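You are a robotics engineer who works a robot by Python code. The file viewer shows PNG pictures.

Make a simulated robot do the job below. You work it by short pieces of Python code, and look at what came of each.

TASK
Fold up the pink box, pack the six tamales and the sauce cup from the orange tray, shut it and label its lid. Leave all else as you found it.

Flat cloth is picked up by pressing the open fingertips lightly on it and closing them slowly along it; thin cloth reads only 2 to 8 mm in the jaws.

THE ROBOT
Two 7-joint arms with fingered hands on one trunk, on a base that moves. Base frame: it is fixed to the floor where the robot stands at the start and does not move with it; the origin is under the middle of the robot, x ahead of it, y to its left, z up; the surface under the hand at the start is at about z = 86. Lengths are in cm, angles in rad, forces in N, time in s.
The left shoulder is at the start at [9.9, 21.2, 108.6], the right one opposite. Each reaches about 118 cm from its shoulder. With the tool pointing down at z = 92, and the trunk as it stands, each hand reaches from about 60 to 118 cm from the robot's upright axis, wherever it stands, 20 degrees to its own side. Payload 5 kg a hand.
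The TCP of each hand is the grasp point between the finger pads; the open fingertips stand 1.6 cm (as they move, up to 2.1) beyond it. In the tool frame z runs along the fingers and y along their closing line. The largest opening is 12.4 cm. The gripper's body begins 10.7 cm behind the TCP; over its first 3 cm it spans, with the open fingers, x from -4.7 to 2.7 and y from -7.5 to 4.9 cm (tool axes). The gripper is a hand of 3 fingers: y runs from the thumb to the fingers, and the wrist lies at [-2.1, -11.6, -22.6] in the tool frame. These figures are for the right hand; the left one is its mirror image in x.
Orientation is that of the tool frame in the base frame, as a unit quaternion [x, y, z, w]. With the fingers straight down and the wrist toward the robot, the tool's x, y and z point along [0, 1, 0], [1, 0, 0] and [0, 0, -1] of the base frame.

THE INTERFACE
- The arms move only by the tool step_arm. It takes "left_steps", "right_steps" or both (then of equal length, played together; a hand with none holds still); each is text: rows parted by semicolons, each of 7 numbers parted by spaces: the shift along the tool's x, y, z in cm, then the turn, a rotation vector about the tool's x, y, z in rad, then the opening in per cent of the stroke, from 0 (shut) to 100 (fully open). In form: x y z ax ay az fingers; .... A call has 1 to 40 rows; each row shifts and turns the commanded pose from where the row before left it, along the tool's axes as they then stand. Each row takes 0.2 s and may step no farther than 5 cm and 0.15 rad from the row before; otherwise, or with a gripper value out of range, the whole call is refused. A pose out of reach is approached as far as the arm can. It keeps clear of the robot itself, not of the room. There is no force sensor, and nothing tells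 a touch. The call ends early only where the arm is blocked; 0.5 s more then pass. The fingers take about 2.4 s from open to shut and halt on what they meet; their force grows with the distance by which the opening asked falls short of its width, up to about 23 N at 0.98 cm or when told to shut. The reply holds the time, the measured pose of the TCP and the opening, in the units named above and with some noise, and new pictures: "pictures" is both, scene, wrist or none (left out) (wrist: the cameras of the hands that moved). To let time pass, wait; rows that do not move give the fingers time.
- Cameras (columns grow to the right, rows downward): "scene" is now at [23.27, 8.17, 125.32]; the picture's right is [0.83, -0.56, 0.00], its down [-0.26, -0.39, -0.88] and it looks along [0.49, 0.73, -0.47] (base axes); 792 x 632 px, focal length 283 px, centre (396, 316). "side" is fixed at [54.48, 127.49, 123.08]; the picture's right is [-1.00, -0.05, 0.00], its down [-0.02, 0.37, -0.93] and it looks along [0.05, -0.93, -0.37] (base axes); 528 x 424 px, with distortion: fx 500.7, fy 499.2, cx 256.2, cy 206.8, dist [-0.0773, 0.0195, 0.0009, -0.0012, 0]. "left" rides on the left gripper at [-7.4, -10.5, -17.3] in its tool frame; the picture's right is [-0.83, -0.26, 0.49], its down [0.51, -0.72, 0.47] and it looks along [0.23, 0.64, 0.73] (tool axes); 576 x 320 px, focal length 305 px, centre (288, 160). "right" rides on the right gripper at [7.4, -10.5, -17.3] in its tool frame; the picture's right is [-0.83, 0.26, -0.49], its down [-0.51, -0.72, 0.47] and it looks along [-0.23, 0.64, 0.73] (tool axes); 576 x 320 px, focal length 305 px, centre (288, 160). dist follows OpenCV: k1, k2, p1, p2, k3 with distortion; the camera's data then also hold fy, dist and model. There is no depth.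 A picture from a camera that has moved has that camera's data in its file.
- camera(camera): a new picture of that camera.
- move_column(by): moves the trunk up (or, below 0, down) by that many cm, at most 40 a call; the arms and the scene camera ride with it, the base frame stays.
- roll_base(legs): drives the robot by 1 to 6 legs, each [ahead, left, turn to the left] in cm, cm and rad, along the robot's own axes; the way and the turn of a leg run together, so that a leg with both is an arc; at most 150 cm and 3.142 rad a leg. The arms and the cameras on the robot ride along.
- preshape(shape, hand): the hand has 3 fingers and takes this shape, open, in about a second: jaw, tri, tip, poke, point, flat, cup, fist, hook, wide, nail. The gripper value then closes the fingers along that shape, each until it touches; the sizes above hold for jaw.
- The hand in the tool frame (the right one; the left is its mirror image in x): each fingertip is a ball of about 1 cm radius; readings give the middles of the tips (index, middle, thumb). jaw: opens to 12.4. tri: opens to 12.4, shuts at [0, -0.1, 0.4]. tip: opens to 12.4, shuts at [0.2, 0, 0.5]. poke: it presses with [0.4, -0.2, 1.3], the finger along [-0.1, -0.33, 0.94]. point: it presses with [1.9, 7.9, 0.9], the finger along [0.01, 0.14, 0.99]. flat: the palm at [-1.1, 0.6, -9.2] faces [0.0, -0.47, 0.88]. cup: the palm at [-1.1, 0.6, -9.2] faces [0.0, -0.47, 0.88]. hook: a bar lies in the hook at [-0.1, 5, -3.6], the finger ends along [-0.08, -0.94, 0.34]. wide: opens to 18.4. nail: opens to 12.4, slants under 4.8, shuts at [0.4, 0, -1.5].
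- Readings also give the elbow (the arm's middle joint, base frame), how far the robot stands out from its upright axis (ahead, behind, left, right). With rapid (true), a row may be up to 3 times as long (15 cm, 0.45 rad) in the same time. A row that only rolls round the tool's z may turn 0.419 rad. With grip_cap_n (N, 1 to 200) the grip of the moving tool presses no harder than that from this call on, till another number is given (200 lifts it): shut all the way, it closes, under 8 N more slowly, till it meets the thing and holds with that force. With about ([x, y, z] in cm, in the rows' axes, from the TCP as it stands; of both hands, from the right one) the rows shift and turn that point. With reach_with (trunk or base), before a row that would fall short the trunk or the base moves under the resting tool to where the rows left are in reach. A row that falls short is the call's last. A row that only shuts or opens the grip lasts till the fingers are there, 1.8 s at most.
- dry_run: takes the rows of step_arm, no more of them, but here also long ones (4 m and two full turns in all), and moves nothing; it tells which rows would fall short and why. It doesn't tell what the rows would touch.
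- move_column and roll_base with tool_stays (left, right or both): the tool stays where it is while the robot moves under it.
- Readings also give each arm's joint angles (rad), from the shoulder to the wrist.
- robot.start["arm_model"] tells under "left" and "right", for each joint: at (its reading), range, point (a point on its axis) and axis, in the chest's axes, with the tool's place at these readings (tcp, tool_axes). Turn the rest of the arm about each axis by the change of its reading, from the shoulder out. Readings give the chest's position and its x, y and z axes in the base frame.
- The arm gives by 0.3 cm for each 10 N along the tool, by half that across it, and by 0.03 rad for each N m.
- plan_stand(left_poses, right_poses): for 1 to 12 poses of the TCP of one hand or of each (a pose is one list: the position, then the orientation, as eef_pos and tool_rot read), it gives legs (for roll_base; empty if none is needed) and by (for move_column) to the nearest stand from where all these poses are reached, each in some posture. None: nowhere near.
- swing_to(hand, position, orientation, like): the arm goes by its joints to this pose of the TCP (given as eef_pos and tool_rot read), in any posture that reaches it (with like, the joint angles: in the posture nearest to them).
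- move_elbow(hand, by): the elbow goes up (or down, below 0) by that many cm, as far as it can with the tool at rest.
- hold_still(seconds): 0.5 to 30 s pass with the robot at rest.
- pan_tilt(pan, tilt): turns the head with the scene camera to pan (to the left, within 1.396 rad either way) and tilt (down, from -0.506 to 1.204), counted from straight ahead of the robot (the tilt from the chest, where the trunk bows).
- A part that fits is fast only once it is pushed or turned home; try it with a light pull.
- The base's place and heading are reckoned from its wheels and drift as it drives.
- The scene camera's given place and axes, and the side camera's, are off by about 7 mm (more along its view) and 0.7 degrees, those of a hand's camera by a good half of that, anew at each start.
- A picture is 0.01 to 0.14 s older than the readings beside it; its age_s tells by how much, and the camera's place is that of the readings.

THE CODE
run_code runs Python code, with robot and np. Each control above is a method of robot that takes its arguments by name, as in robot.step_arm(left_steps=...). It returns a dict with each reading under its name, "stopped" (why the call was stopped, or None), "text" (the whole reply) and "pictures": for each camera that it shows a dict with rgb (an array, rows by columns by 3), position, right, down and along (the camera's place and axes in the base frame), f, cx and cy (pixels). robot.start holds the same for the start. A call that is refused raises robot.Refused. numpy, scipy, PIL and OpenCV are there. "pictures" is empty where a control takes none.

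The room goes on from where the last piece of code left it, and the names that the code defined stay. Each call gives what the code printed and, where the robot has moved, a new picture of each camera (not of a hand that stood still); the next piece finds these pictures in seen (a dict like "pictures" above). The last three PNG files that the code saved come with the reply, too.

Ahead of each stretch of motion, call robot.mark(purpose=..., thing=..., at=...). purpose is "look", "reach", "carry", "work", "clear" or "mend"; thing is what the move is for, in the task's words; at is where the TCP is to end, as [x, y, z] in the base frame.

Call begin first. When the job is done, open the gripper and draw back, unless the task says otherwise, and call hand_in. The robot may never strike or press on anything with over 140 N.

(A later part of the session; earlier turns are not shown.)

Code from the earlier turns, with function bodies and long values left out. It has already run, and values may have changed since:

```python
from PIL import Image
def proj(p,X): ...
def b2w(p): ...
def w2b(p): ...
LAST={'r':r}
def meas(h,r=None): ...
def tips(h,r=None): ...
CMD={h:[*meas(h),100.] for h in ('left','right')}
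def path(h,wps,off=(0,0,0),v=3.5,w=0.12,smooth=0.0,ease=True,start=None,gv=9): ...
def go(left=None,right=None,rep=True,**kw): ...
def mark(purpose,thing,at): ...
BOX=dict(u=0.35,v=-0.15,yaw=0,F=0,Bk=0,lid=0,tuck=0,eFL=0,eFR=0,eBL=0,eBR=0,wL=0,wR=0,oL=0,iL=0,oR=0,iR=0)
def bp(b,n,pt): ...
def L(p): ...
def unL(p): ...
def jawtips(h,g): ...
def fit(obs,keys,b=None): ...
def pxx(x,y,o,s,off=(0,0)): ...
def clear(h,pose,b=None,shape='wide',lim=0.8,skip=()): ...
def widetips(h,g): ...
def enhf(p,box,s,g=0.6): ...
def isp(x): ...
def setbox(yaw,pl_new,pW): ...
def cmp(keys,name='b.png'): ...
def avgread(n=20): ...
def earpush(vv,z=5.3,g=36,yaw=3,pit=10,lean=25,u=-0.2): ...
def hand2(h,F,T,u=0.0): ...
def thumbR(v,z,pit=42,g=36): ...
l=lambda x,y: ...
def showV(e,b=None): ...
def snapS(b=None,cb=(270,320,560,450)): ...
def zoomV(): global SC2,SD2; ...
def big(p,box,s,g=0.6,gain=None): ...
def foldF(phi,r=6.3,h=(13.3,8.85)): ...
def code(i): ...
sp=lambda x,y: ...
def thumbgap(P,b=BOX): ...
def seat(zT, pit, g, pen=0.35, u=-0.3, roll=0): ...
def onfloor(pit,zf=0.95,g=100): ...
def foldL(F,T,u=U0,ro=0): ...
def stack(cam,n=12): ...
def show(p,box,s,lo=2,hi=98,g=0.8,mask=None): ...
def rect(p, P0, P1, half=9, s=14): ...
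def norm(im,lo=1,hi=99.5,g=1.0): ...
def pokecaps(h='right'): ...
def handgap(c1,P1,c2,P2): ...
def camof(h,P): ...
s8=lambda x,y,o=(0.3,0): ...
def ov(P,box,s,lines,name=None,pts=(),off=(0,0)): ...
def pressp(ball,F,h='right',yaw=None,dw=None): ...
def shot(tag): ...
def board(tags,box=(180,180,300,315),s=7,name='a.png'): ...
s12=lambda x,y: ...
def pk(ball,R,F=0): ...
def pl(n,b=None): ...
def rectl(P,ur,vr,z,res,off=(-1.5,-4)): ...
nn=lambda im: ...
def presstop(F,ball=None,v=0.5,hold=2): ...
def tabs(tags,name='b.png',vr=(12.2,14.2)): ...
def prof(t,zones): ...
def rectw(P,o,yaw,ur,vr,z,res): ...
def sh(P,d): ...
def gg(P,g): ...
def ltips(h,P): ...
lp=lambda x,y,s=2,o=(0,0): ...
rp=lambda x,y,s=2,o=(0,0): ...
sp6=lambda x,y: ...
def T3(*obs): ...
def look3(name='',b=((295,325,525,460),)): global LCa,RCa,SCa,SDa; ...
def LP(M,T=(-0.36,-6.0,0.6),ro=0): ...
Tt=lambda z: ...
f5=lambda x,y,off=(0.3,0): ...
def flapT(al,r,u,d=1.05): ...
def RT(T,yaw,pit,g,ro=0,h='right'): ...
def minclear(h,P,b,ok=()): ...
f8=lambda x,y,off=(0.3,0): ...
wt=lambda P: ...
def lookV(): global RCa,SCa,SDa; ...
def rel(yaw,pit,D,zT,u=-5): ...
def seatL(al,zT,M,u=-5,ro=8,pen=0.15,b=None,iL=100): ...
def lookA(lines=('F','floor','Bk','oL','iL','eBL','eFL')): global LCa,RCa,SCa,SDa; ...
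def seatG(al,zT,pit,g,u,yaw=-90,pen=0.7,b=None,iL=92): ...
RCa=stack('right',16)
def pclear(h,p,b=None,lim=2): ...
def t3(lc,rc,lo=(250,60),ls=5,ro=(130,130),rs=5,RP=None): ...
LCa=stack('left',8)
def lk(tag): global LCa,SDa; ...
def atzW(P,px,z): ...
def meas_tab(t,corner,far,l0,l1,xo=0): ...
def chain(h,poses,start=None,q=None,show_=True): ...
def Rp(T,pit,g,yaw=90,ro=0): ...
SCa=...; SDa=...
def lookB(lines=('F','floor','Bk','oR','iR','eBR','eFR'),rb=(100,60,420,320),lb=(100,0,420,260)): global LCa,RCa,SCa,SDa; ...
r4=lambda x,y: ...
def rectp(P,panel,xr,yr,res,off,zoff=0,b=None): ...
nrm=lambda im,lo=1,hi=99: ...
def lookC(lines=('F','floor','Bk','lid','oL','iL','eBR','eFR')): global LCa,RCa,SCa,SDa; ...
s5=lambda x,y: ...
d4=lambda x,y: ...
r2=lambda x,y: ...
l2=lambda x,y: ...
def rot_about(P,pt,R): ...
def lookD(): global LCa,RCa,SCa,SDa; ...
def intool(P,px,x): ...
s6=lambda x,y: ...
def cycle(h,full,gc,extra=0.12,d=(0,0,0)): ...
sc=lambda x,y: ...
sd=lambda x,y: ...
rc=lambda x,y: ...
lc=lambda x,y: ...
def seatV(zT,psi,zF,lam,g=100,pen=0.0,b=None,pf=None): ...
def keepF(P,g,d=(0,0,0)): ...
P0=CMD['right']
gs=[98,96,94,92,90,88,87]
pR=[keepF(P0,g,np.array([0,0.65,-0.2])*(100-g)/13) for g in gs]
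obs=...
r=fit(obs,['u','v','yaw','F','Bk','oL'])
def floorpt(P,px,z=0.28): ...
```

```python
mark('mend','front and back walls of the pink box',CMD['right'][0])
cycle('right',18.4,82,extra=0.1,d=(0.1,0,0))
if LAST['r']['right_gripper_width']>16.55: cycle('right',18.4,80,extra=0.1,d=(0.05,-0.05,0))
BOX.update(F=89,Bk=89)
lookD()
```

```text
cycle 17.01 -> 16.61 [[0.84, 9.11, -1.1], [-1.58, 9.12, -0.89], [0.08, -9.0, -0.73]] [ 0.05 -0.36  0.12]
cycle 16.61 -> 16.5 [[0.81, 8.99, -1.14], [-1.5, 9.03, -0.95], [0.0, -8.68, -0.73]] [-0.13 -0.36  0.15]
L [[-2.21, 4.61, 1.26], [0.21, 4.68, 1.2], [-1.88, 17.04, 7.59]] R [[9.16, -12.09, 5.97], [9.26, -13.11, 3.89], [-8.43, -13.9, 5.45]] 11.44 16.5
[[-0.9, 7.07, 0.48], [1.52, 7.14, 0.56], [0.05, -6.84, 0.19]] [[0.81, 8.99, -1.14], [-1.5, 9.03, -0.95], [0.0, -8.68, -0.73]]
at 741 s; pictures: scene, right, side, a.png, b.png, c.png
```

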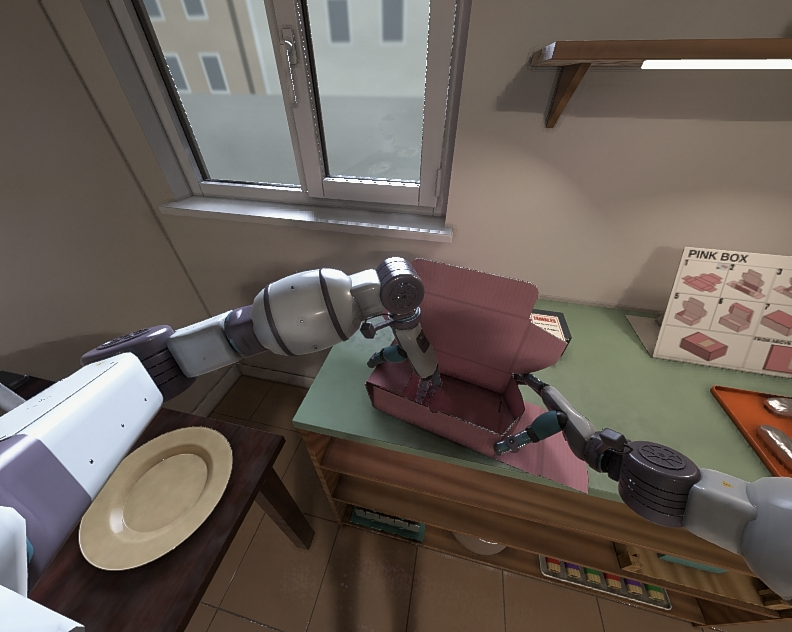

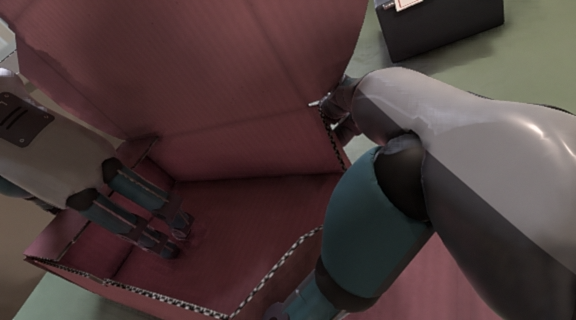

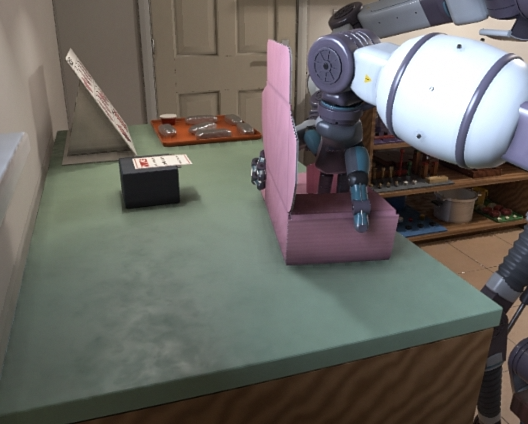

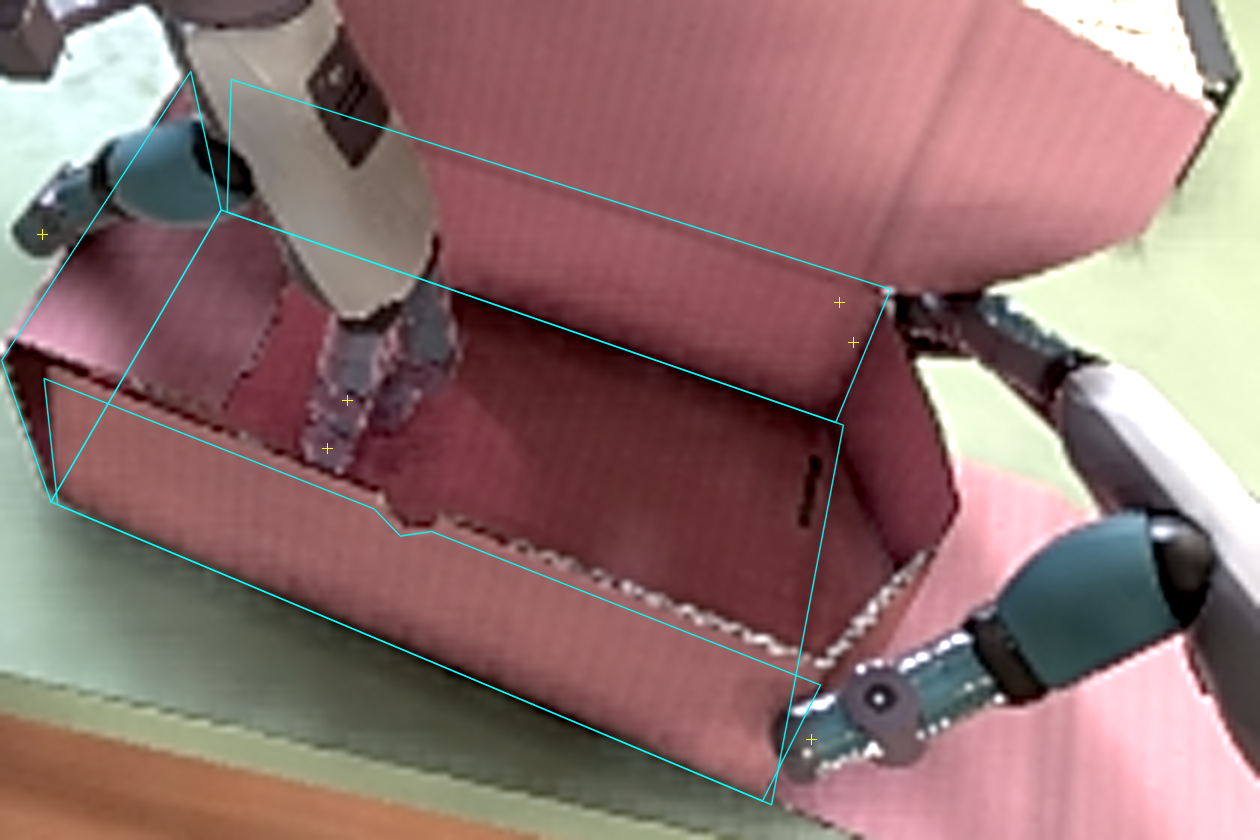

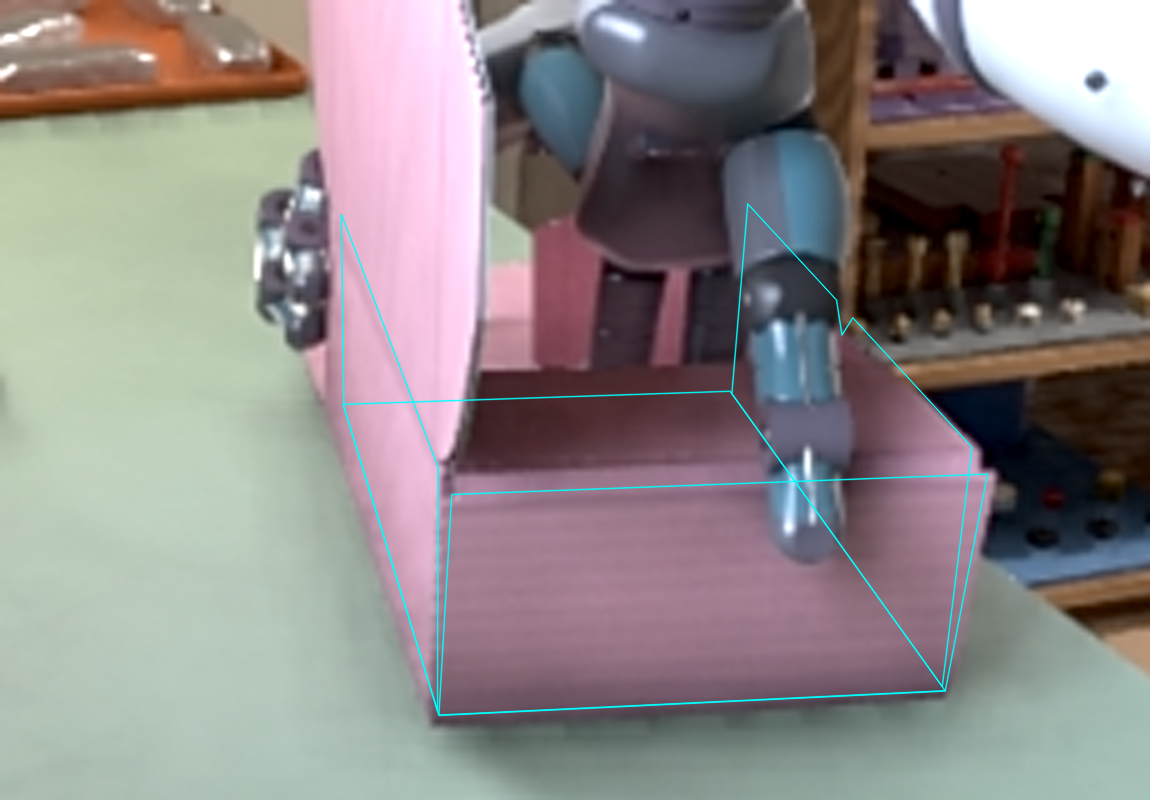

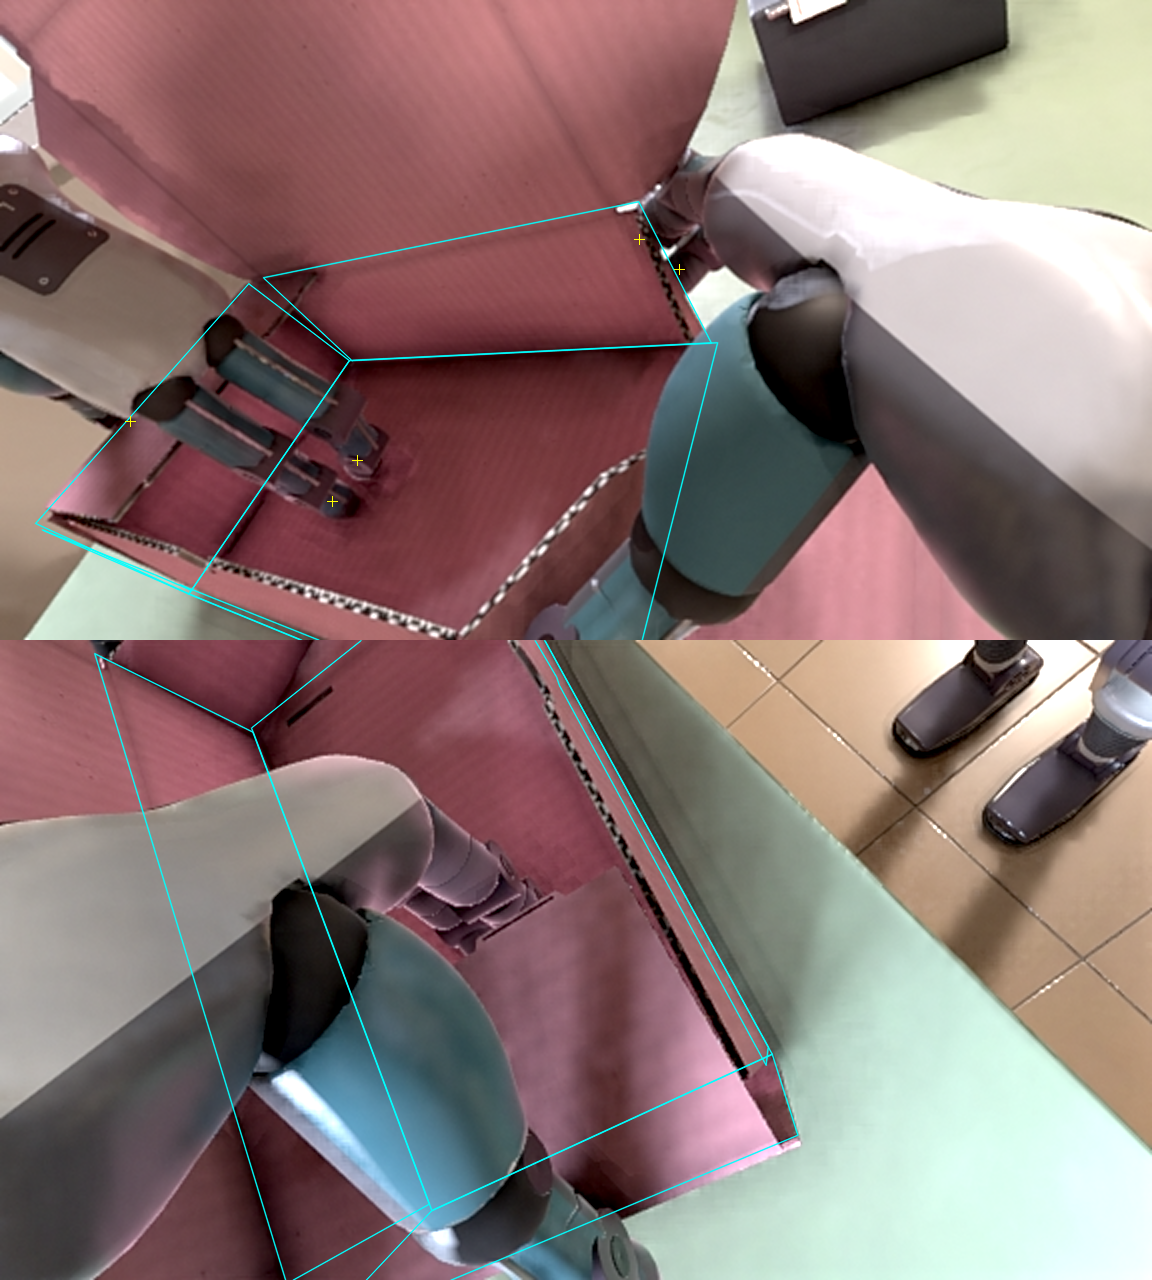

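```python
BOX.update(F=92,Bk=90,iL=103,eFL=86,eBL=86)
p,R=meas('left');Pm=[w2b(p) if p[2]>50 else p,R,100];print(Pm[0],CMD['left'][0]);print(ltips('left',Pm),clear('left',Pm,shape='jaw',lim=0.8))
U0=-1.3
for al,zT,pit,g in ((81,7.0,-20,100),(84,6.8,-9,100),(85,6.6,3,100),(85,6.5,13,85),(85,6.4,18,70),(85,6.3,23,55),(85,6.1,30,40),(85,6.05,37,26)):
    P=seatG(al,zT,pit,g,U0,-90,pen=0.5,iL=106);print(al,pit,g,ltips('left',P),clear('left',P,dict(BOX,oL=al,iL=106),shape='jaw',lim=0.3))
```

```text
[-2.58  6.76  4.78] [-2.73  7.09  3.8 ]
[[-2.1, 4.6, 1.2], [0.2, 4.6, 1.2], [-1.9, 17.5, 7.6]] {'f0-floor': -0.09, 'f0-table': 0.2, 'f1-floor': -0.04, 'f1-table': 0.25, 'th1-oL': 0.11, 'th1-sL': -0.02, 'th1-iL': 0.03, 'th2-oL': 0.25, 'th2-sL': 0.21, 'th2-iL': 0.5}
81 -20 100 [[-2.1, 3.5, 2.0], [0.3, 3.5, 2.0], [-1.3, 17.0, 7.0]] {'th1-oL': -0.31, 'th1-sL': -0.34, 'th1-iL': -0.21, 'th2-oL': -0.11, 'th2-sL': -0.14}
84 -9 100 [[-2.1, 2.0, 4.4], [0.3, 2.0, 4.4], [-1.3, 16.2, 6.8]] {'th1-oL': -0.33, 'th1-sL': -0.35, 'th1-iL': 0.01, 'th2-oL': -0.15, 'th2-sL': -0.15}
85 3 100 [[-2.1, 1.3, 7.3], [0.3, 1.3, 7.3], [-1.3, 15.7, 6.6]] {'th1-oL': -0.35, 'th1-sL': -0.35, 'th1-iL': 0.21, 'th2-oL': -0.19, 'th2-sL': -0.16}
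85 13 85 [[-2.1, 2.8, 9.2], [0.3, 2.8, 9.2], [-1.3, 15.1, 6.5]] {'th1-oL': -0.29, 'th1-sL': -0.27, 'th2-eFL': 0.04, 'th2-oL': -0.34, 'th2-sL': -0.11}
85 18 70 [[-2.1, 4.9, 9.6], [0.3, 4.9, 9.6], [-1.3, 15.1, 6.4]] {'th1-oL': 0.12, 'th1-sL': 0.17, 'th2-eFL': 0.04, 'th2-oL': -0.34}
85 23 55 [[-2.1, 6.9, 9.7], [0.3, 6.9, 9.7], [-1.3, 15.1, 6.3]] {'th2-eFL': 0.03, 'th2-oL': -0.34}
85 30 40 [[-2.1, 8.9, 9.5], [0.3, 8.9, 9.5], [-1.3, 15.1, 6.1]] {'th2-eFL': 0.01, 'th2-oL': -0.34}
85 37 26 [[-2.1, 10.8, 9.2], [0.2, 10.8, 9.2], [-1.3, 15.1, 6.0]] {'f0-iL': -0.39, 'f1-iL': -0.39, 'th2-eFL': 0.0, 'th2-oL': -0.35}
at 741 s; pictures: none, as the robot has not moved
```

```python
Rg=sh(CMD['right'],(-0.2,0,0));pR=path('right',[Rg],v=0.15)
way=[seatG(81,7.1,-20,100,-1.6,-90,pen=0.3,iL=106),seatG(84,6.8,-9,100,U0,-90,pen=0.4,iL=106),seatG(85,6.6,3,100,U0,-90,pen=0.45,iL=106),seatG(85.5,6.5,13,88,U0,-90,pen=0.5,iL=106)]
pL=path('left',way,v=1.1,w=0.075,gv=5,smooth=0.3);print(len(pL))
mark('mend','left side wall of the pink box',way[-1][0])
go(left=pL,right=pR)
BOX.update(oL=85,iL=106,F=91,Bk=91)
lookD()
```

```text
12
left tcp [-2.36  4.79  8.35] err [ 0.27  0.06 -0.  ] rot err [ 0.66 -0.12  0.12] w 11.27 elbow [-31.  48.  19.] q [ 1.16  0.8  -0.8   1.84  1.79 -1.32 -0.99]
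   tips [[-4.44, -1.32, 9.25], [-1.94, -1.71, 9.2], [-1.09, 11.42, 6.57]]
right tcp [ -5.   -16.53   5.02] err [ 0.13 -0.54  0.28] rot err [ 0.15 -0.23 -0.69] w 16.38 elbow [-40. -70.  32.] q [ 1.43  1.22 -1.67  2.2  -0.23 -0.31  2.64]
   tips [[3.83, -17.75, 6.05], [3.72, -18.89, 3.9], [-13.74, -16.3, 5.55]]
L [[-1.98, 2.52, 9.25], [0.55, 2.58, 9.2], [-1.01, 15.65, 6.57]] R [[9.13, -12.13, 6.05], [9.24, -13.28, 3.9], [-8.4, -13.91, 5.55]] 11.27 16.38
[[-0.95, 6.43, 0.48], [1.58, 6.36, 0.52], [0.05, -6.97, 0.3]] [[0.87, 8.89, -0.9], [-1.57, 8.94, -0.78], [-0.02, -8.72, -0.74]]
at 744 s; pictures: scene, left, side, a.png, b.png, c.png
```

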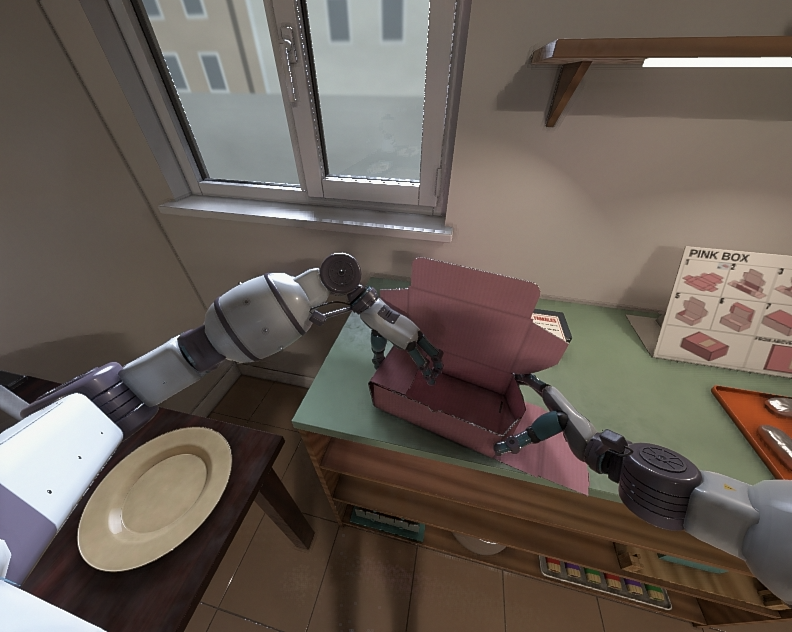

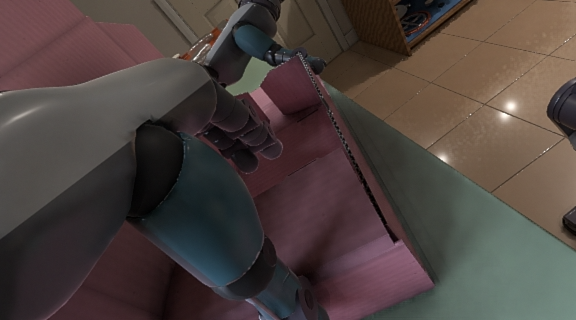

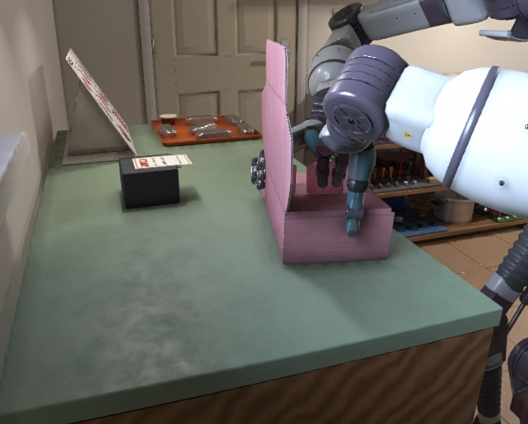

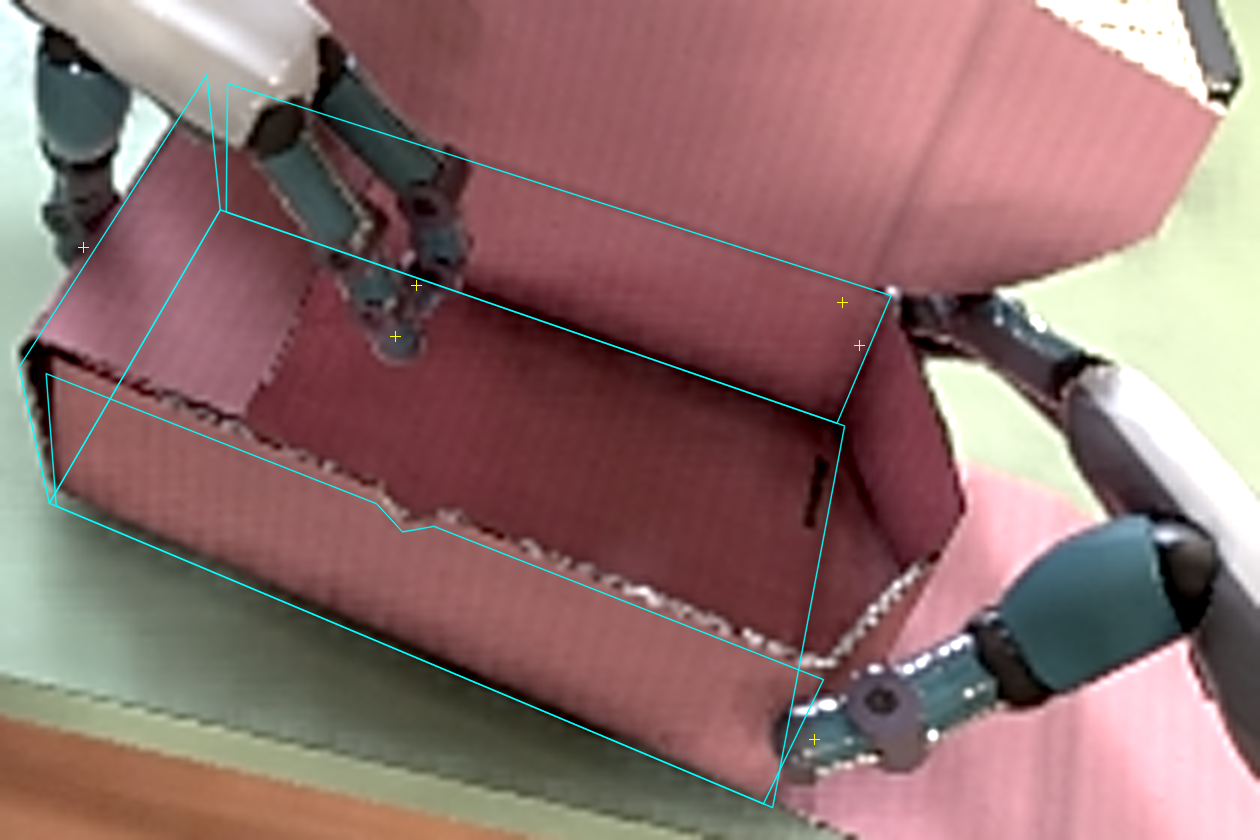

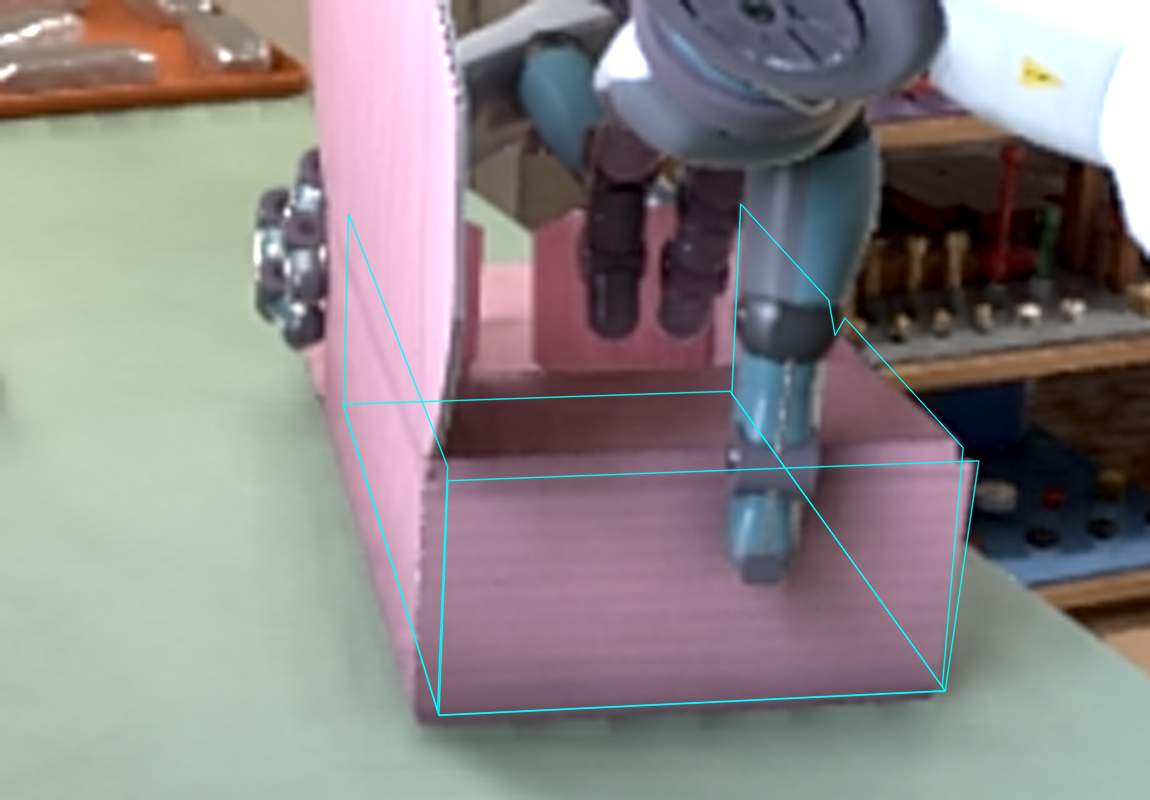

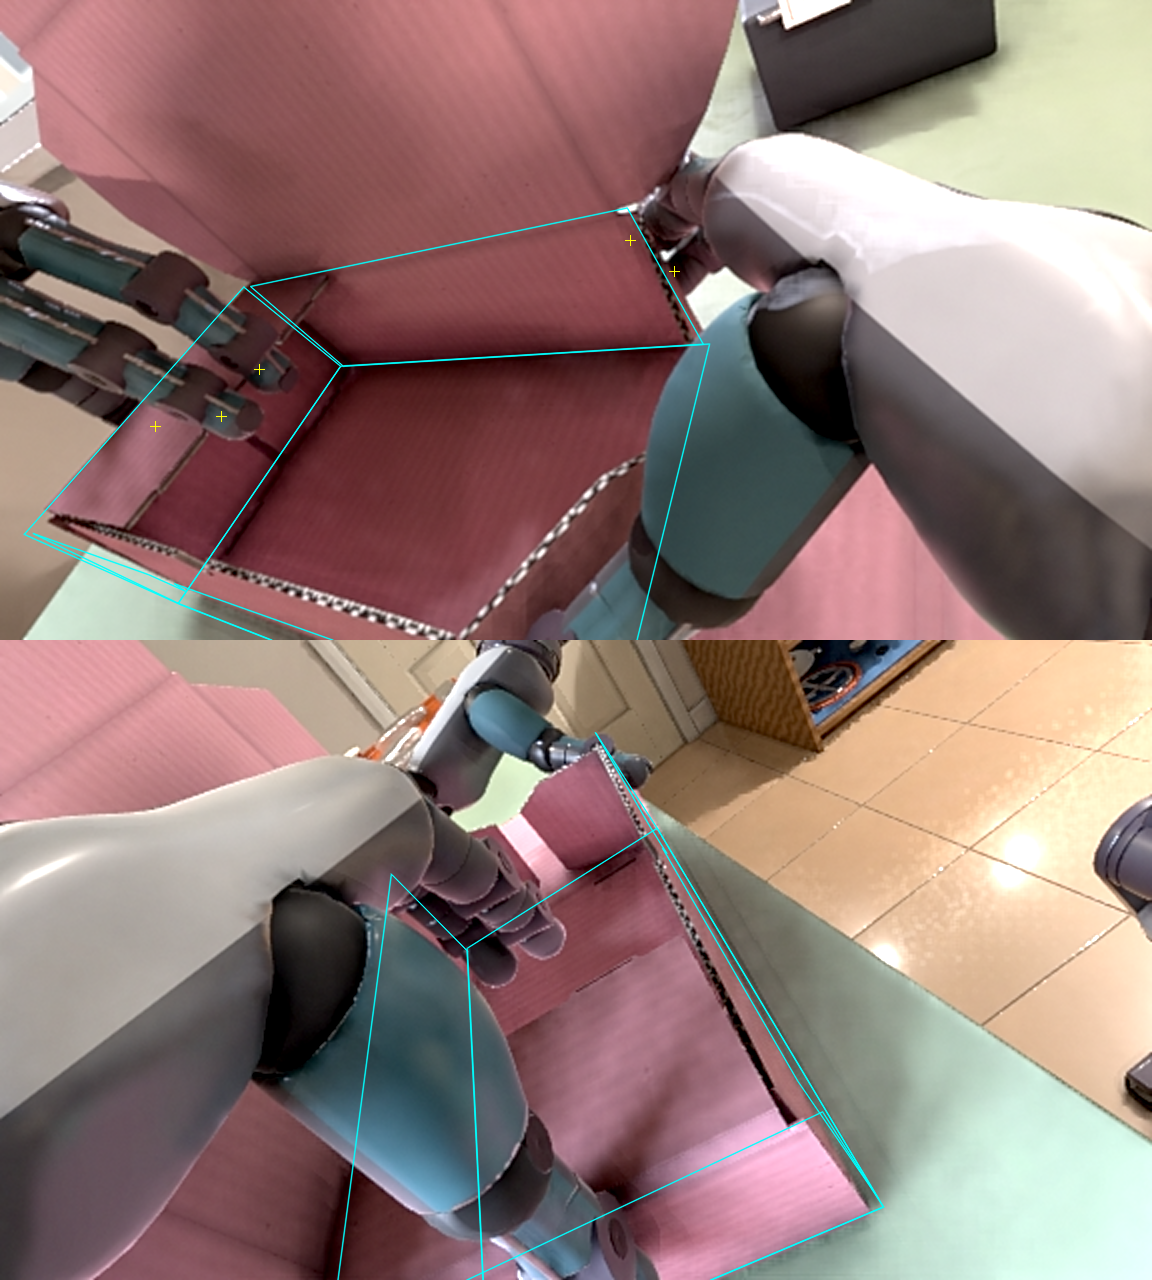

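```python
BOX.update(u=-2.65,yaw=-11.3,v=-4.15)
U0=-1.2
stg=[(19,70,6.4),(26,48,6.2),(37,26,6.05)]
mark('mend','left inner wall of the pink box',seatG(86,6.05,37,26,U0,-90,pen=0.5,iL=106)[0])
for pit,g_,zT in stg:
    P=seatG(86,zT,pit,g_,U0,-90,pen=0.5,iL=106)
    ps=path('left',[P],v=1.5,w=0.09,gv=6.5,ease=False)
    go(left=ps,rep=False)
    dev=-LAST['r']['left_fingertips'][2][1]+jawtips('left',g_)[2][1]
    print(g_,LAST['r']['time'],LAST['r']['left_fingertips'],'dev %.2f'%dev,[unL(t).round(2).tolist() for t in tips('left')],LAST['r']['right_gripper_width'])
    if dev>0.95: print('thumb halted');break
lookD()
```

```text
70 745.4 [[-0.8, 4.99, 0.63], [1.57, 5.41, 0.39], [0.02, -5.88, 0.49]] dev 0.48 [[-1.86, 5.03, 9.48], [0.51, 4.71, 9.84], [-1.04, 15.35, 6.05]] 15.18
48 747.0 [[-0.82, 3.96, 0.51], [1.53, 4.04, 0.53], [0.0, -4.08, 0.43]] dev 0.03 [[-1.72, 7.63, 9.65], [0.63, 7.55, 9.66], [-0.91, 14.9, 6.22]] 14.68
26 748.3 [[-0.82, 2.51, 0.4], [1.52, 2.83, 0.43], [0.05, -2.4, 0.31]] dev -0.30 [[-1.87, 10.82, 9.33], [0.47, 10.55, 9.51], [-0.99, 14.8, 6.45]] 14.53
L [[-1.87, 10.82, 9.33], [0.47, 10.55, 9.51], [-0.99, 14.8, 6.45]] R [[8.15, -11.31, 5.53], [8.17, -12.33, 3.46], [-7.93, -13.43, 5.2]] 3.66 14.53
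[[-0.82, 2.51, 0.4], [1.52, 2.83, 0.43], [0.05, -2.4, 0.31]] [[0.82, 8.14, -0.29], [-1.48, 8.09, -0.11], [0.02, -8.07, -0.28]]
at 748 s; pictures: scene, right, left, side, a.png, b.png, c.png
```

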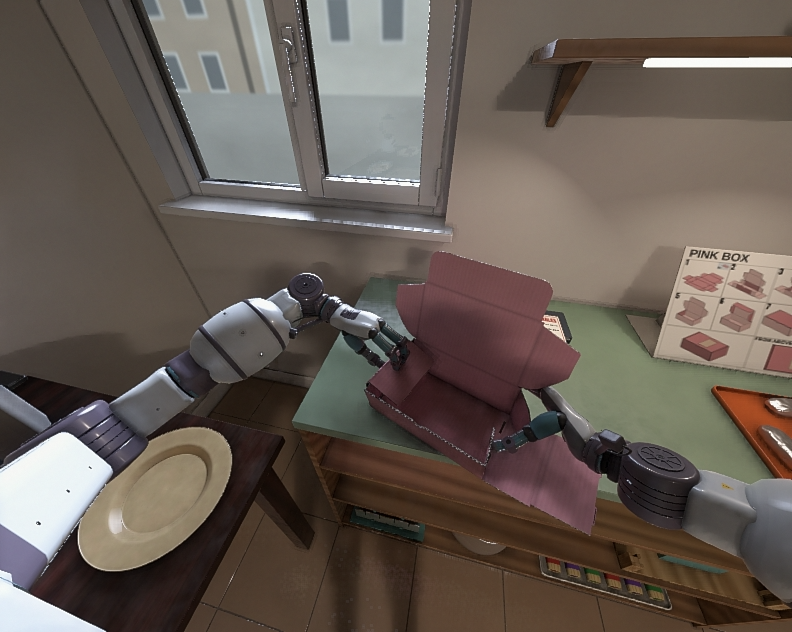

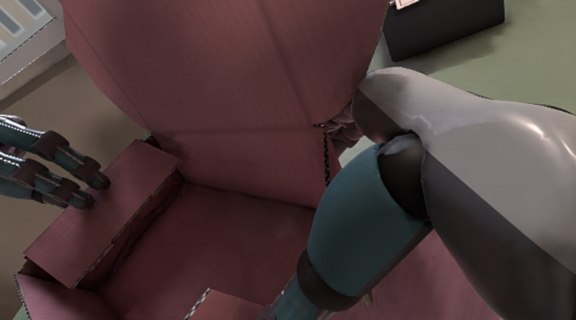

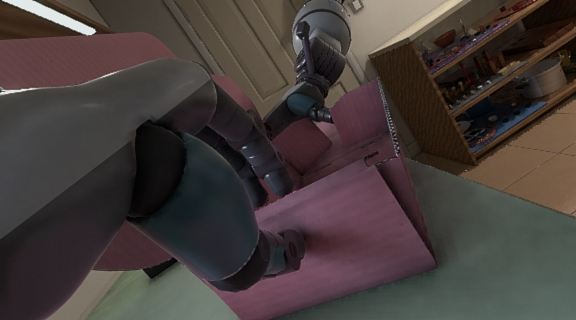

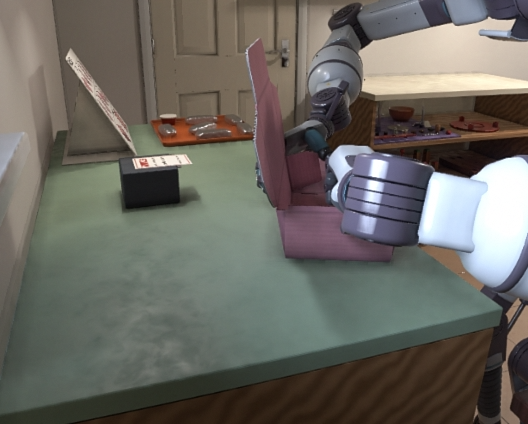

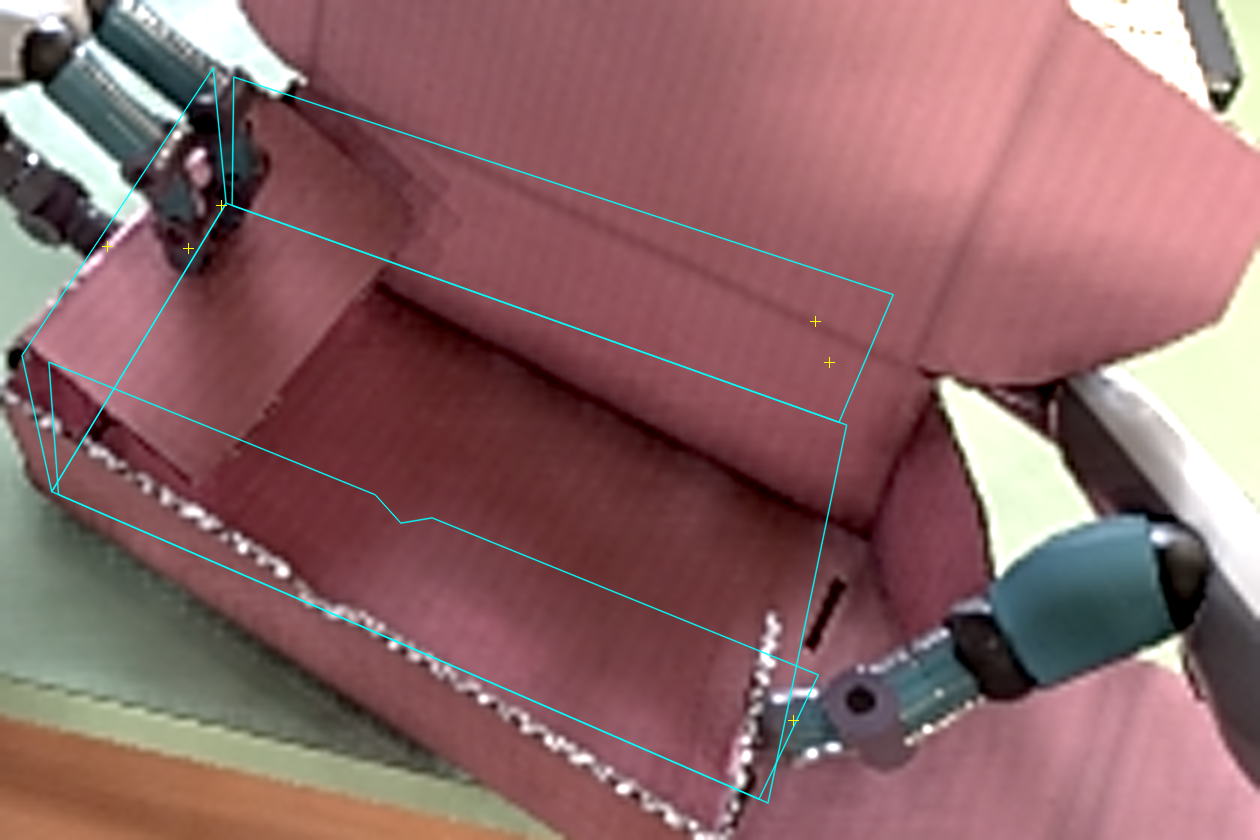

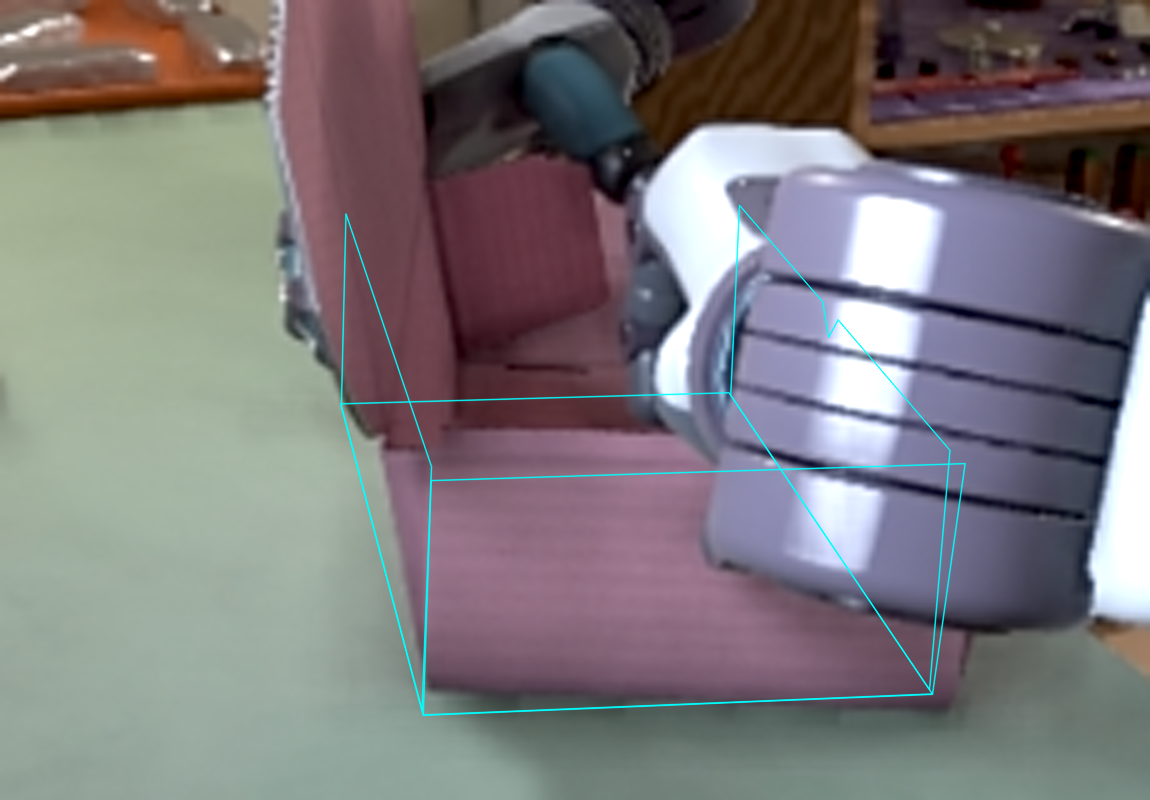

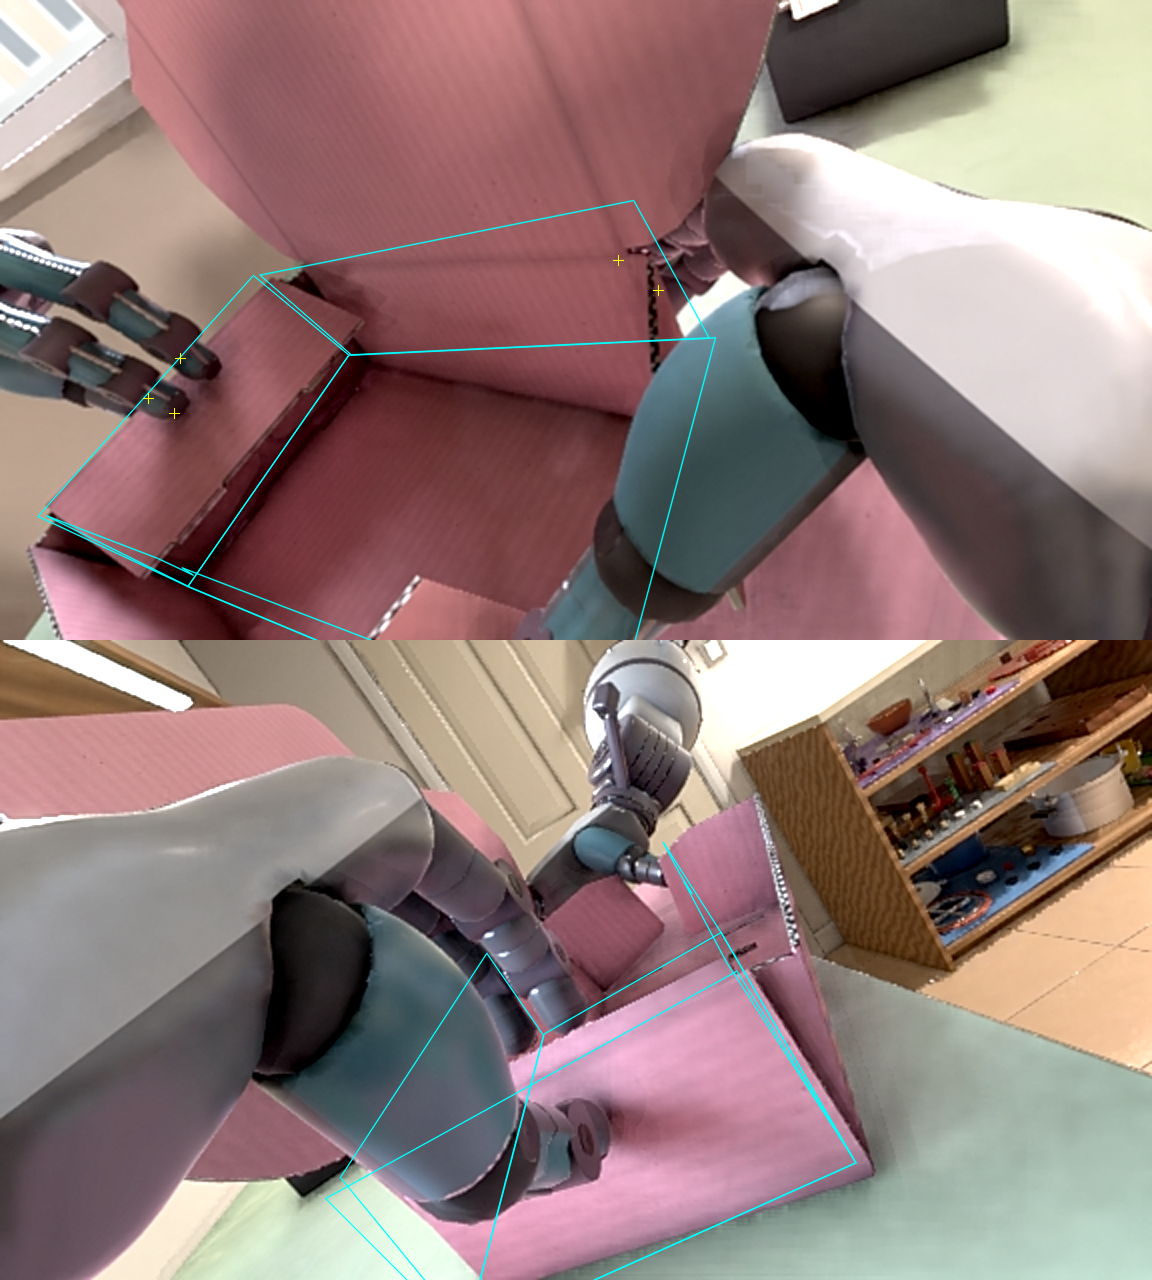

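```python
S=SCa;ov(S,(350,335,560,495),6,[],name='a.png',off=(0.3,0))
s6=lambda x,y:pxx(x,y,(350,335),6,(0.3,0))
obs=[(SCa,('floor',(-8.2,13.75)),sc(33,478)),(SCa,('F',(-8.3,-13.45)),sc(722,838)),(SCa,('F',(-8.3,13.45)),sc(3,392)),(SCa,('Bk',(8.3,-13.45)),sc(938,376)),(SCa,('floor',(8.1,-13.45)),sc(868,540)),
(RCa,('Bk',(8.3,-13.45)),rc(652,250)),(RCa,('Bk',(8.3,13.45)),rc(307,250)),(RCa,('F',(-8.3,13.45)),rc(32,550)),
(LCa,('F',(-8.3,13.45)),lc(797,950)),(LCa,('oL',(-8.2,8.3)),lc(742,972)),(LCa,('floor',(-8.2,13.75)),lc(875,1172)),(LCa,('F',(-8.3,-13.45)),lc(757,795)),
(SDa,('floor',(8.2,13.75)),sd(427,688)),(SDa,('floor',(-8.2,13.75)),sd(948,708)),(SDa,('Bk',(8.3,13.45)),sd(383,442))]
r=fit(obs,['u','v','yaw','F','Bk','oL']);BOX.update(r);BOX.update(iL=108,eFR=97,eBR=62)
for p_,m,px in obs: print((proj(p_,b2w(bp(BOX,*m)))-px).round(1),end='; ')
tp=[unL(t) for t in list(tips('left'))+list(tips('right'))];print([t.round(2).tolist() for t in tp])
ln=[pl(n) for n in ('F','floor','Bk','oL','iL','eFR','eBR','oR','iR')]
ov(SCa,(350,335,610,545),5,ln,name='a.png',off=(0.3,0),pts=tp)
Image.fromarray(np.vstack([ov(RCa,(0,0,576,320),2,ln,off=(-1.5,-4),pts=tp),ov(LCa,(0,0,576,320),2,ln,off=(-9,-10))])).save('c.png')
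print([L(np.array(p_,float)).round(1) for p_ in ((-8.2,-13.75,0),(-8.2,13.75,0),(-8,-30,0))]);print(LAST['r']['right_joint angles'],robot.start['arm_model']['right'])
```

```text
{'u': -5.3, 'v': -3.9, 'yaw': -21.3, 'F': 80.0, 'Bk': 75.8, 'oL': 88.8} res 11.0
[-0.7  1.2]; [-0.2  2.5]; [-1.3 -0.4]; [-0.7  0.2]; [-1.9  0.5]; [4.2 2. ]; [-4.1  2.2]; [-11.   -0.7]; [-3.6 -1.5]; [ 0. -0.]; [-2.2  3.4]; [-4.8  0.1]; [ 0.1 -0.4]; [-0.5 -0.3]; [-3.2  1.1]; [[-1.16, 11.1, 9.33], [1.19, 11.23, 9.51], [-0.98, 15.16, 6.45], [12.57, -8.95, 5.53], [12.76, -9.96, 3.46], [-2.9, -13.84, 5.2]]
[array([-18. , -13.8,   0. ]), array([-8. , 11.9,  0. ]), array([-23.7, -29. ,   0. ])]
[1.435, 1.21, -1.674, 2.192, -0.222, -0.304, 2.634] {'at': [1.89979, 0.37298, -0.96901, 2.04954, 0.79901, -2.00992, 1.21737], 'range': [[-1.15192, 2.96706], [-0.40143, 2.56563], [-2.56563, 2.56563], [0.03491, 2.51327], [-2.86234, 2.86234], [-2.00713, 2.00713], [-3.00197, 3.00197]], 'point': [[2.0, -12.79, 0.0], [2.0, -21.17, 0.0], [14.65, -26.4, 4.32], [44.53, -35.85, 16.67], [43.04, -23.74, 24.65], [33.54, 1.76, 37.36], [38.81, 1.76, 35.76]], 'axis': [[0.0, -1.0, 0.0], [0.3231, 0.0, -0.9464], [0.8813, -0.3643, 0.3009], [-0.4616, -0.5273, 0.7134], [-0.3161, 0.8492, 0.4231], [0.2721, -0.3461, 0.8979], [0.957, 0.0, -0.29]], 'slides': [False, False, False, False, False, False, False], 'tcp': [56.19, 3.89, 25.97], 'tool_axes': [[0.0, 1.0, 0.0], [0.8076, 0.0, 0.5898], [0.5898, -0.0001, -0.8076]]}
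at 748 s; pictures: a.png, c.png
```

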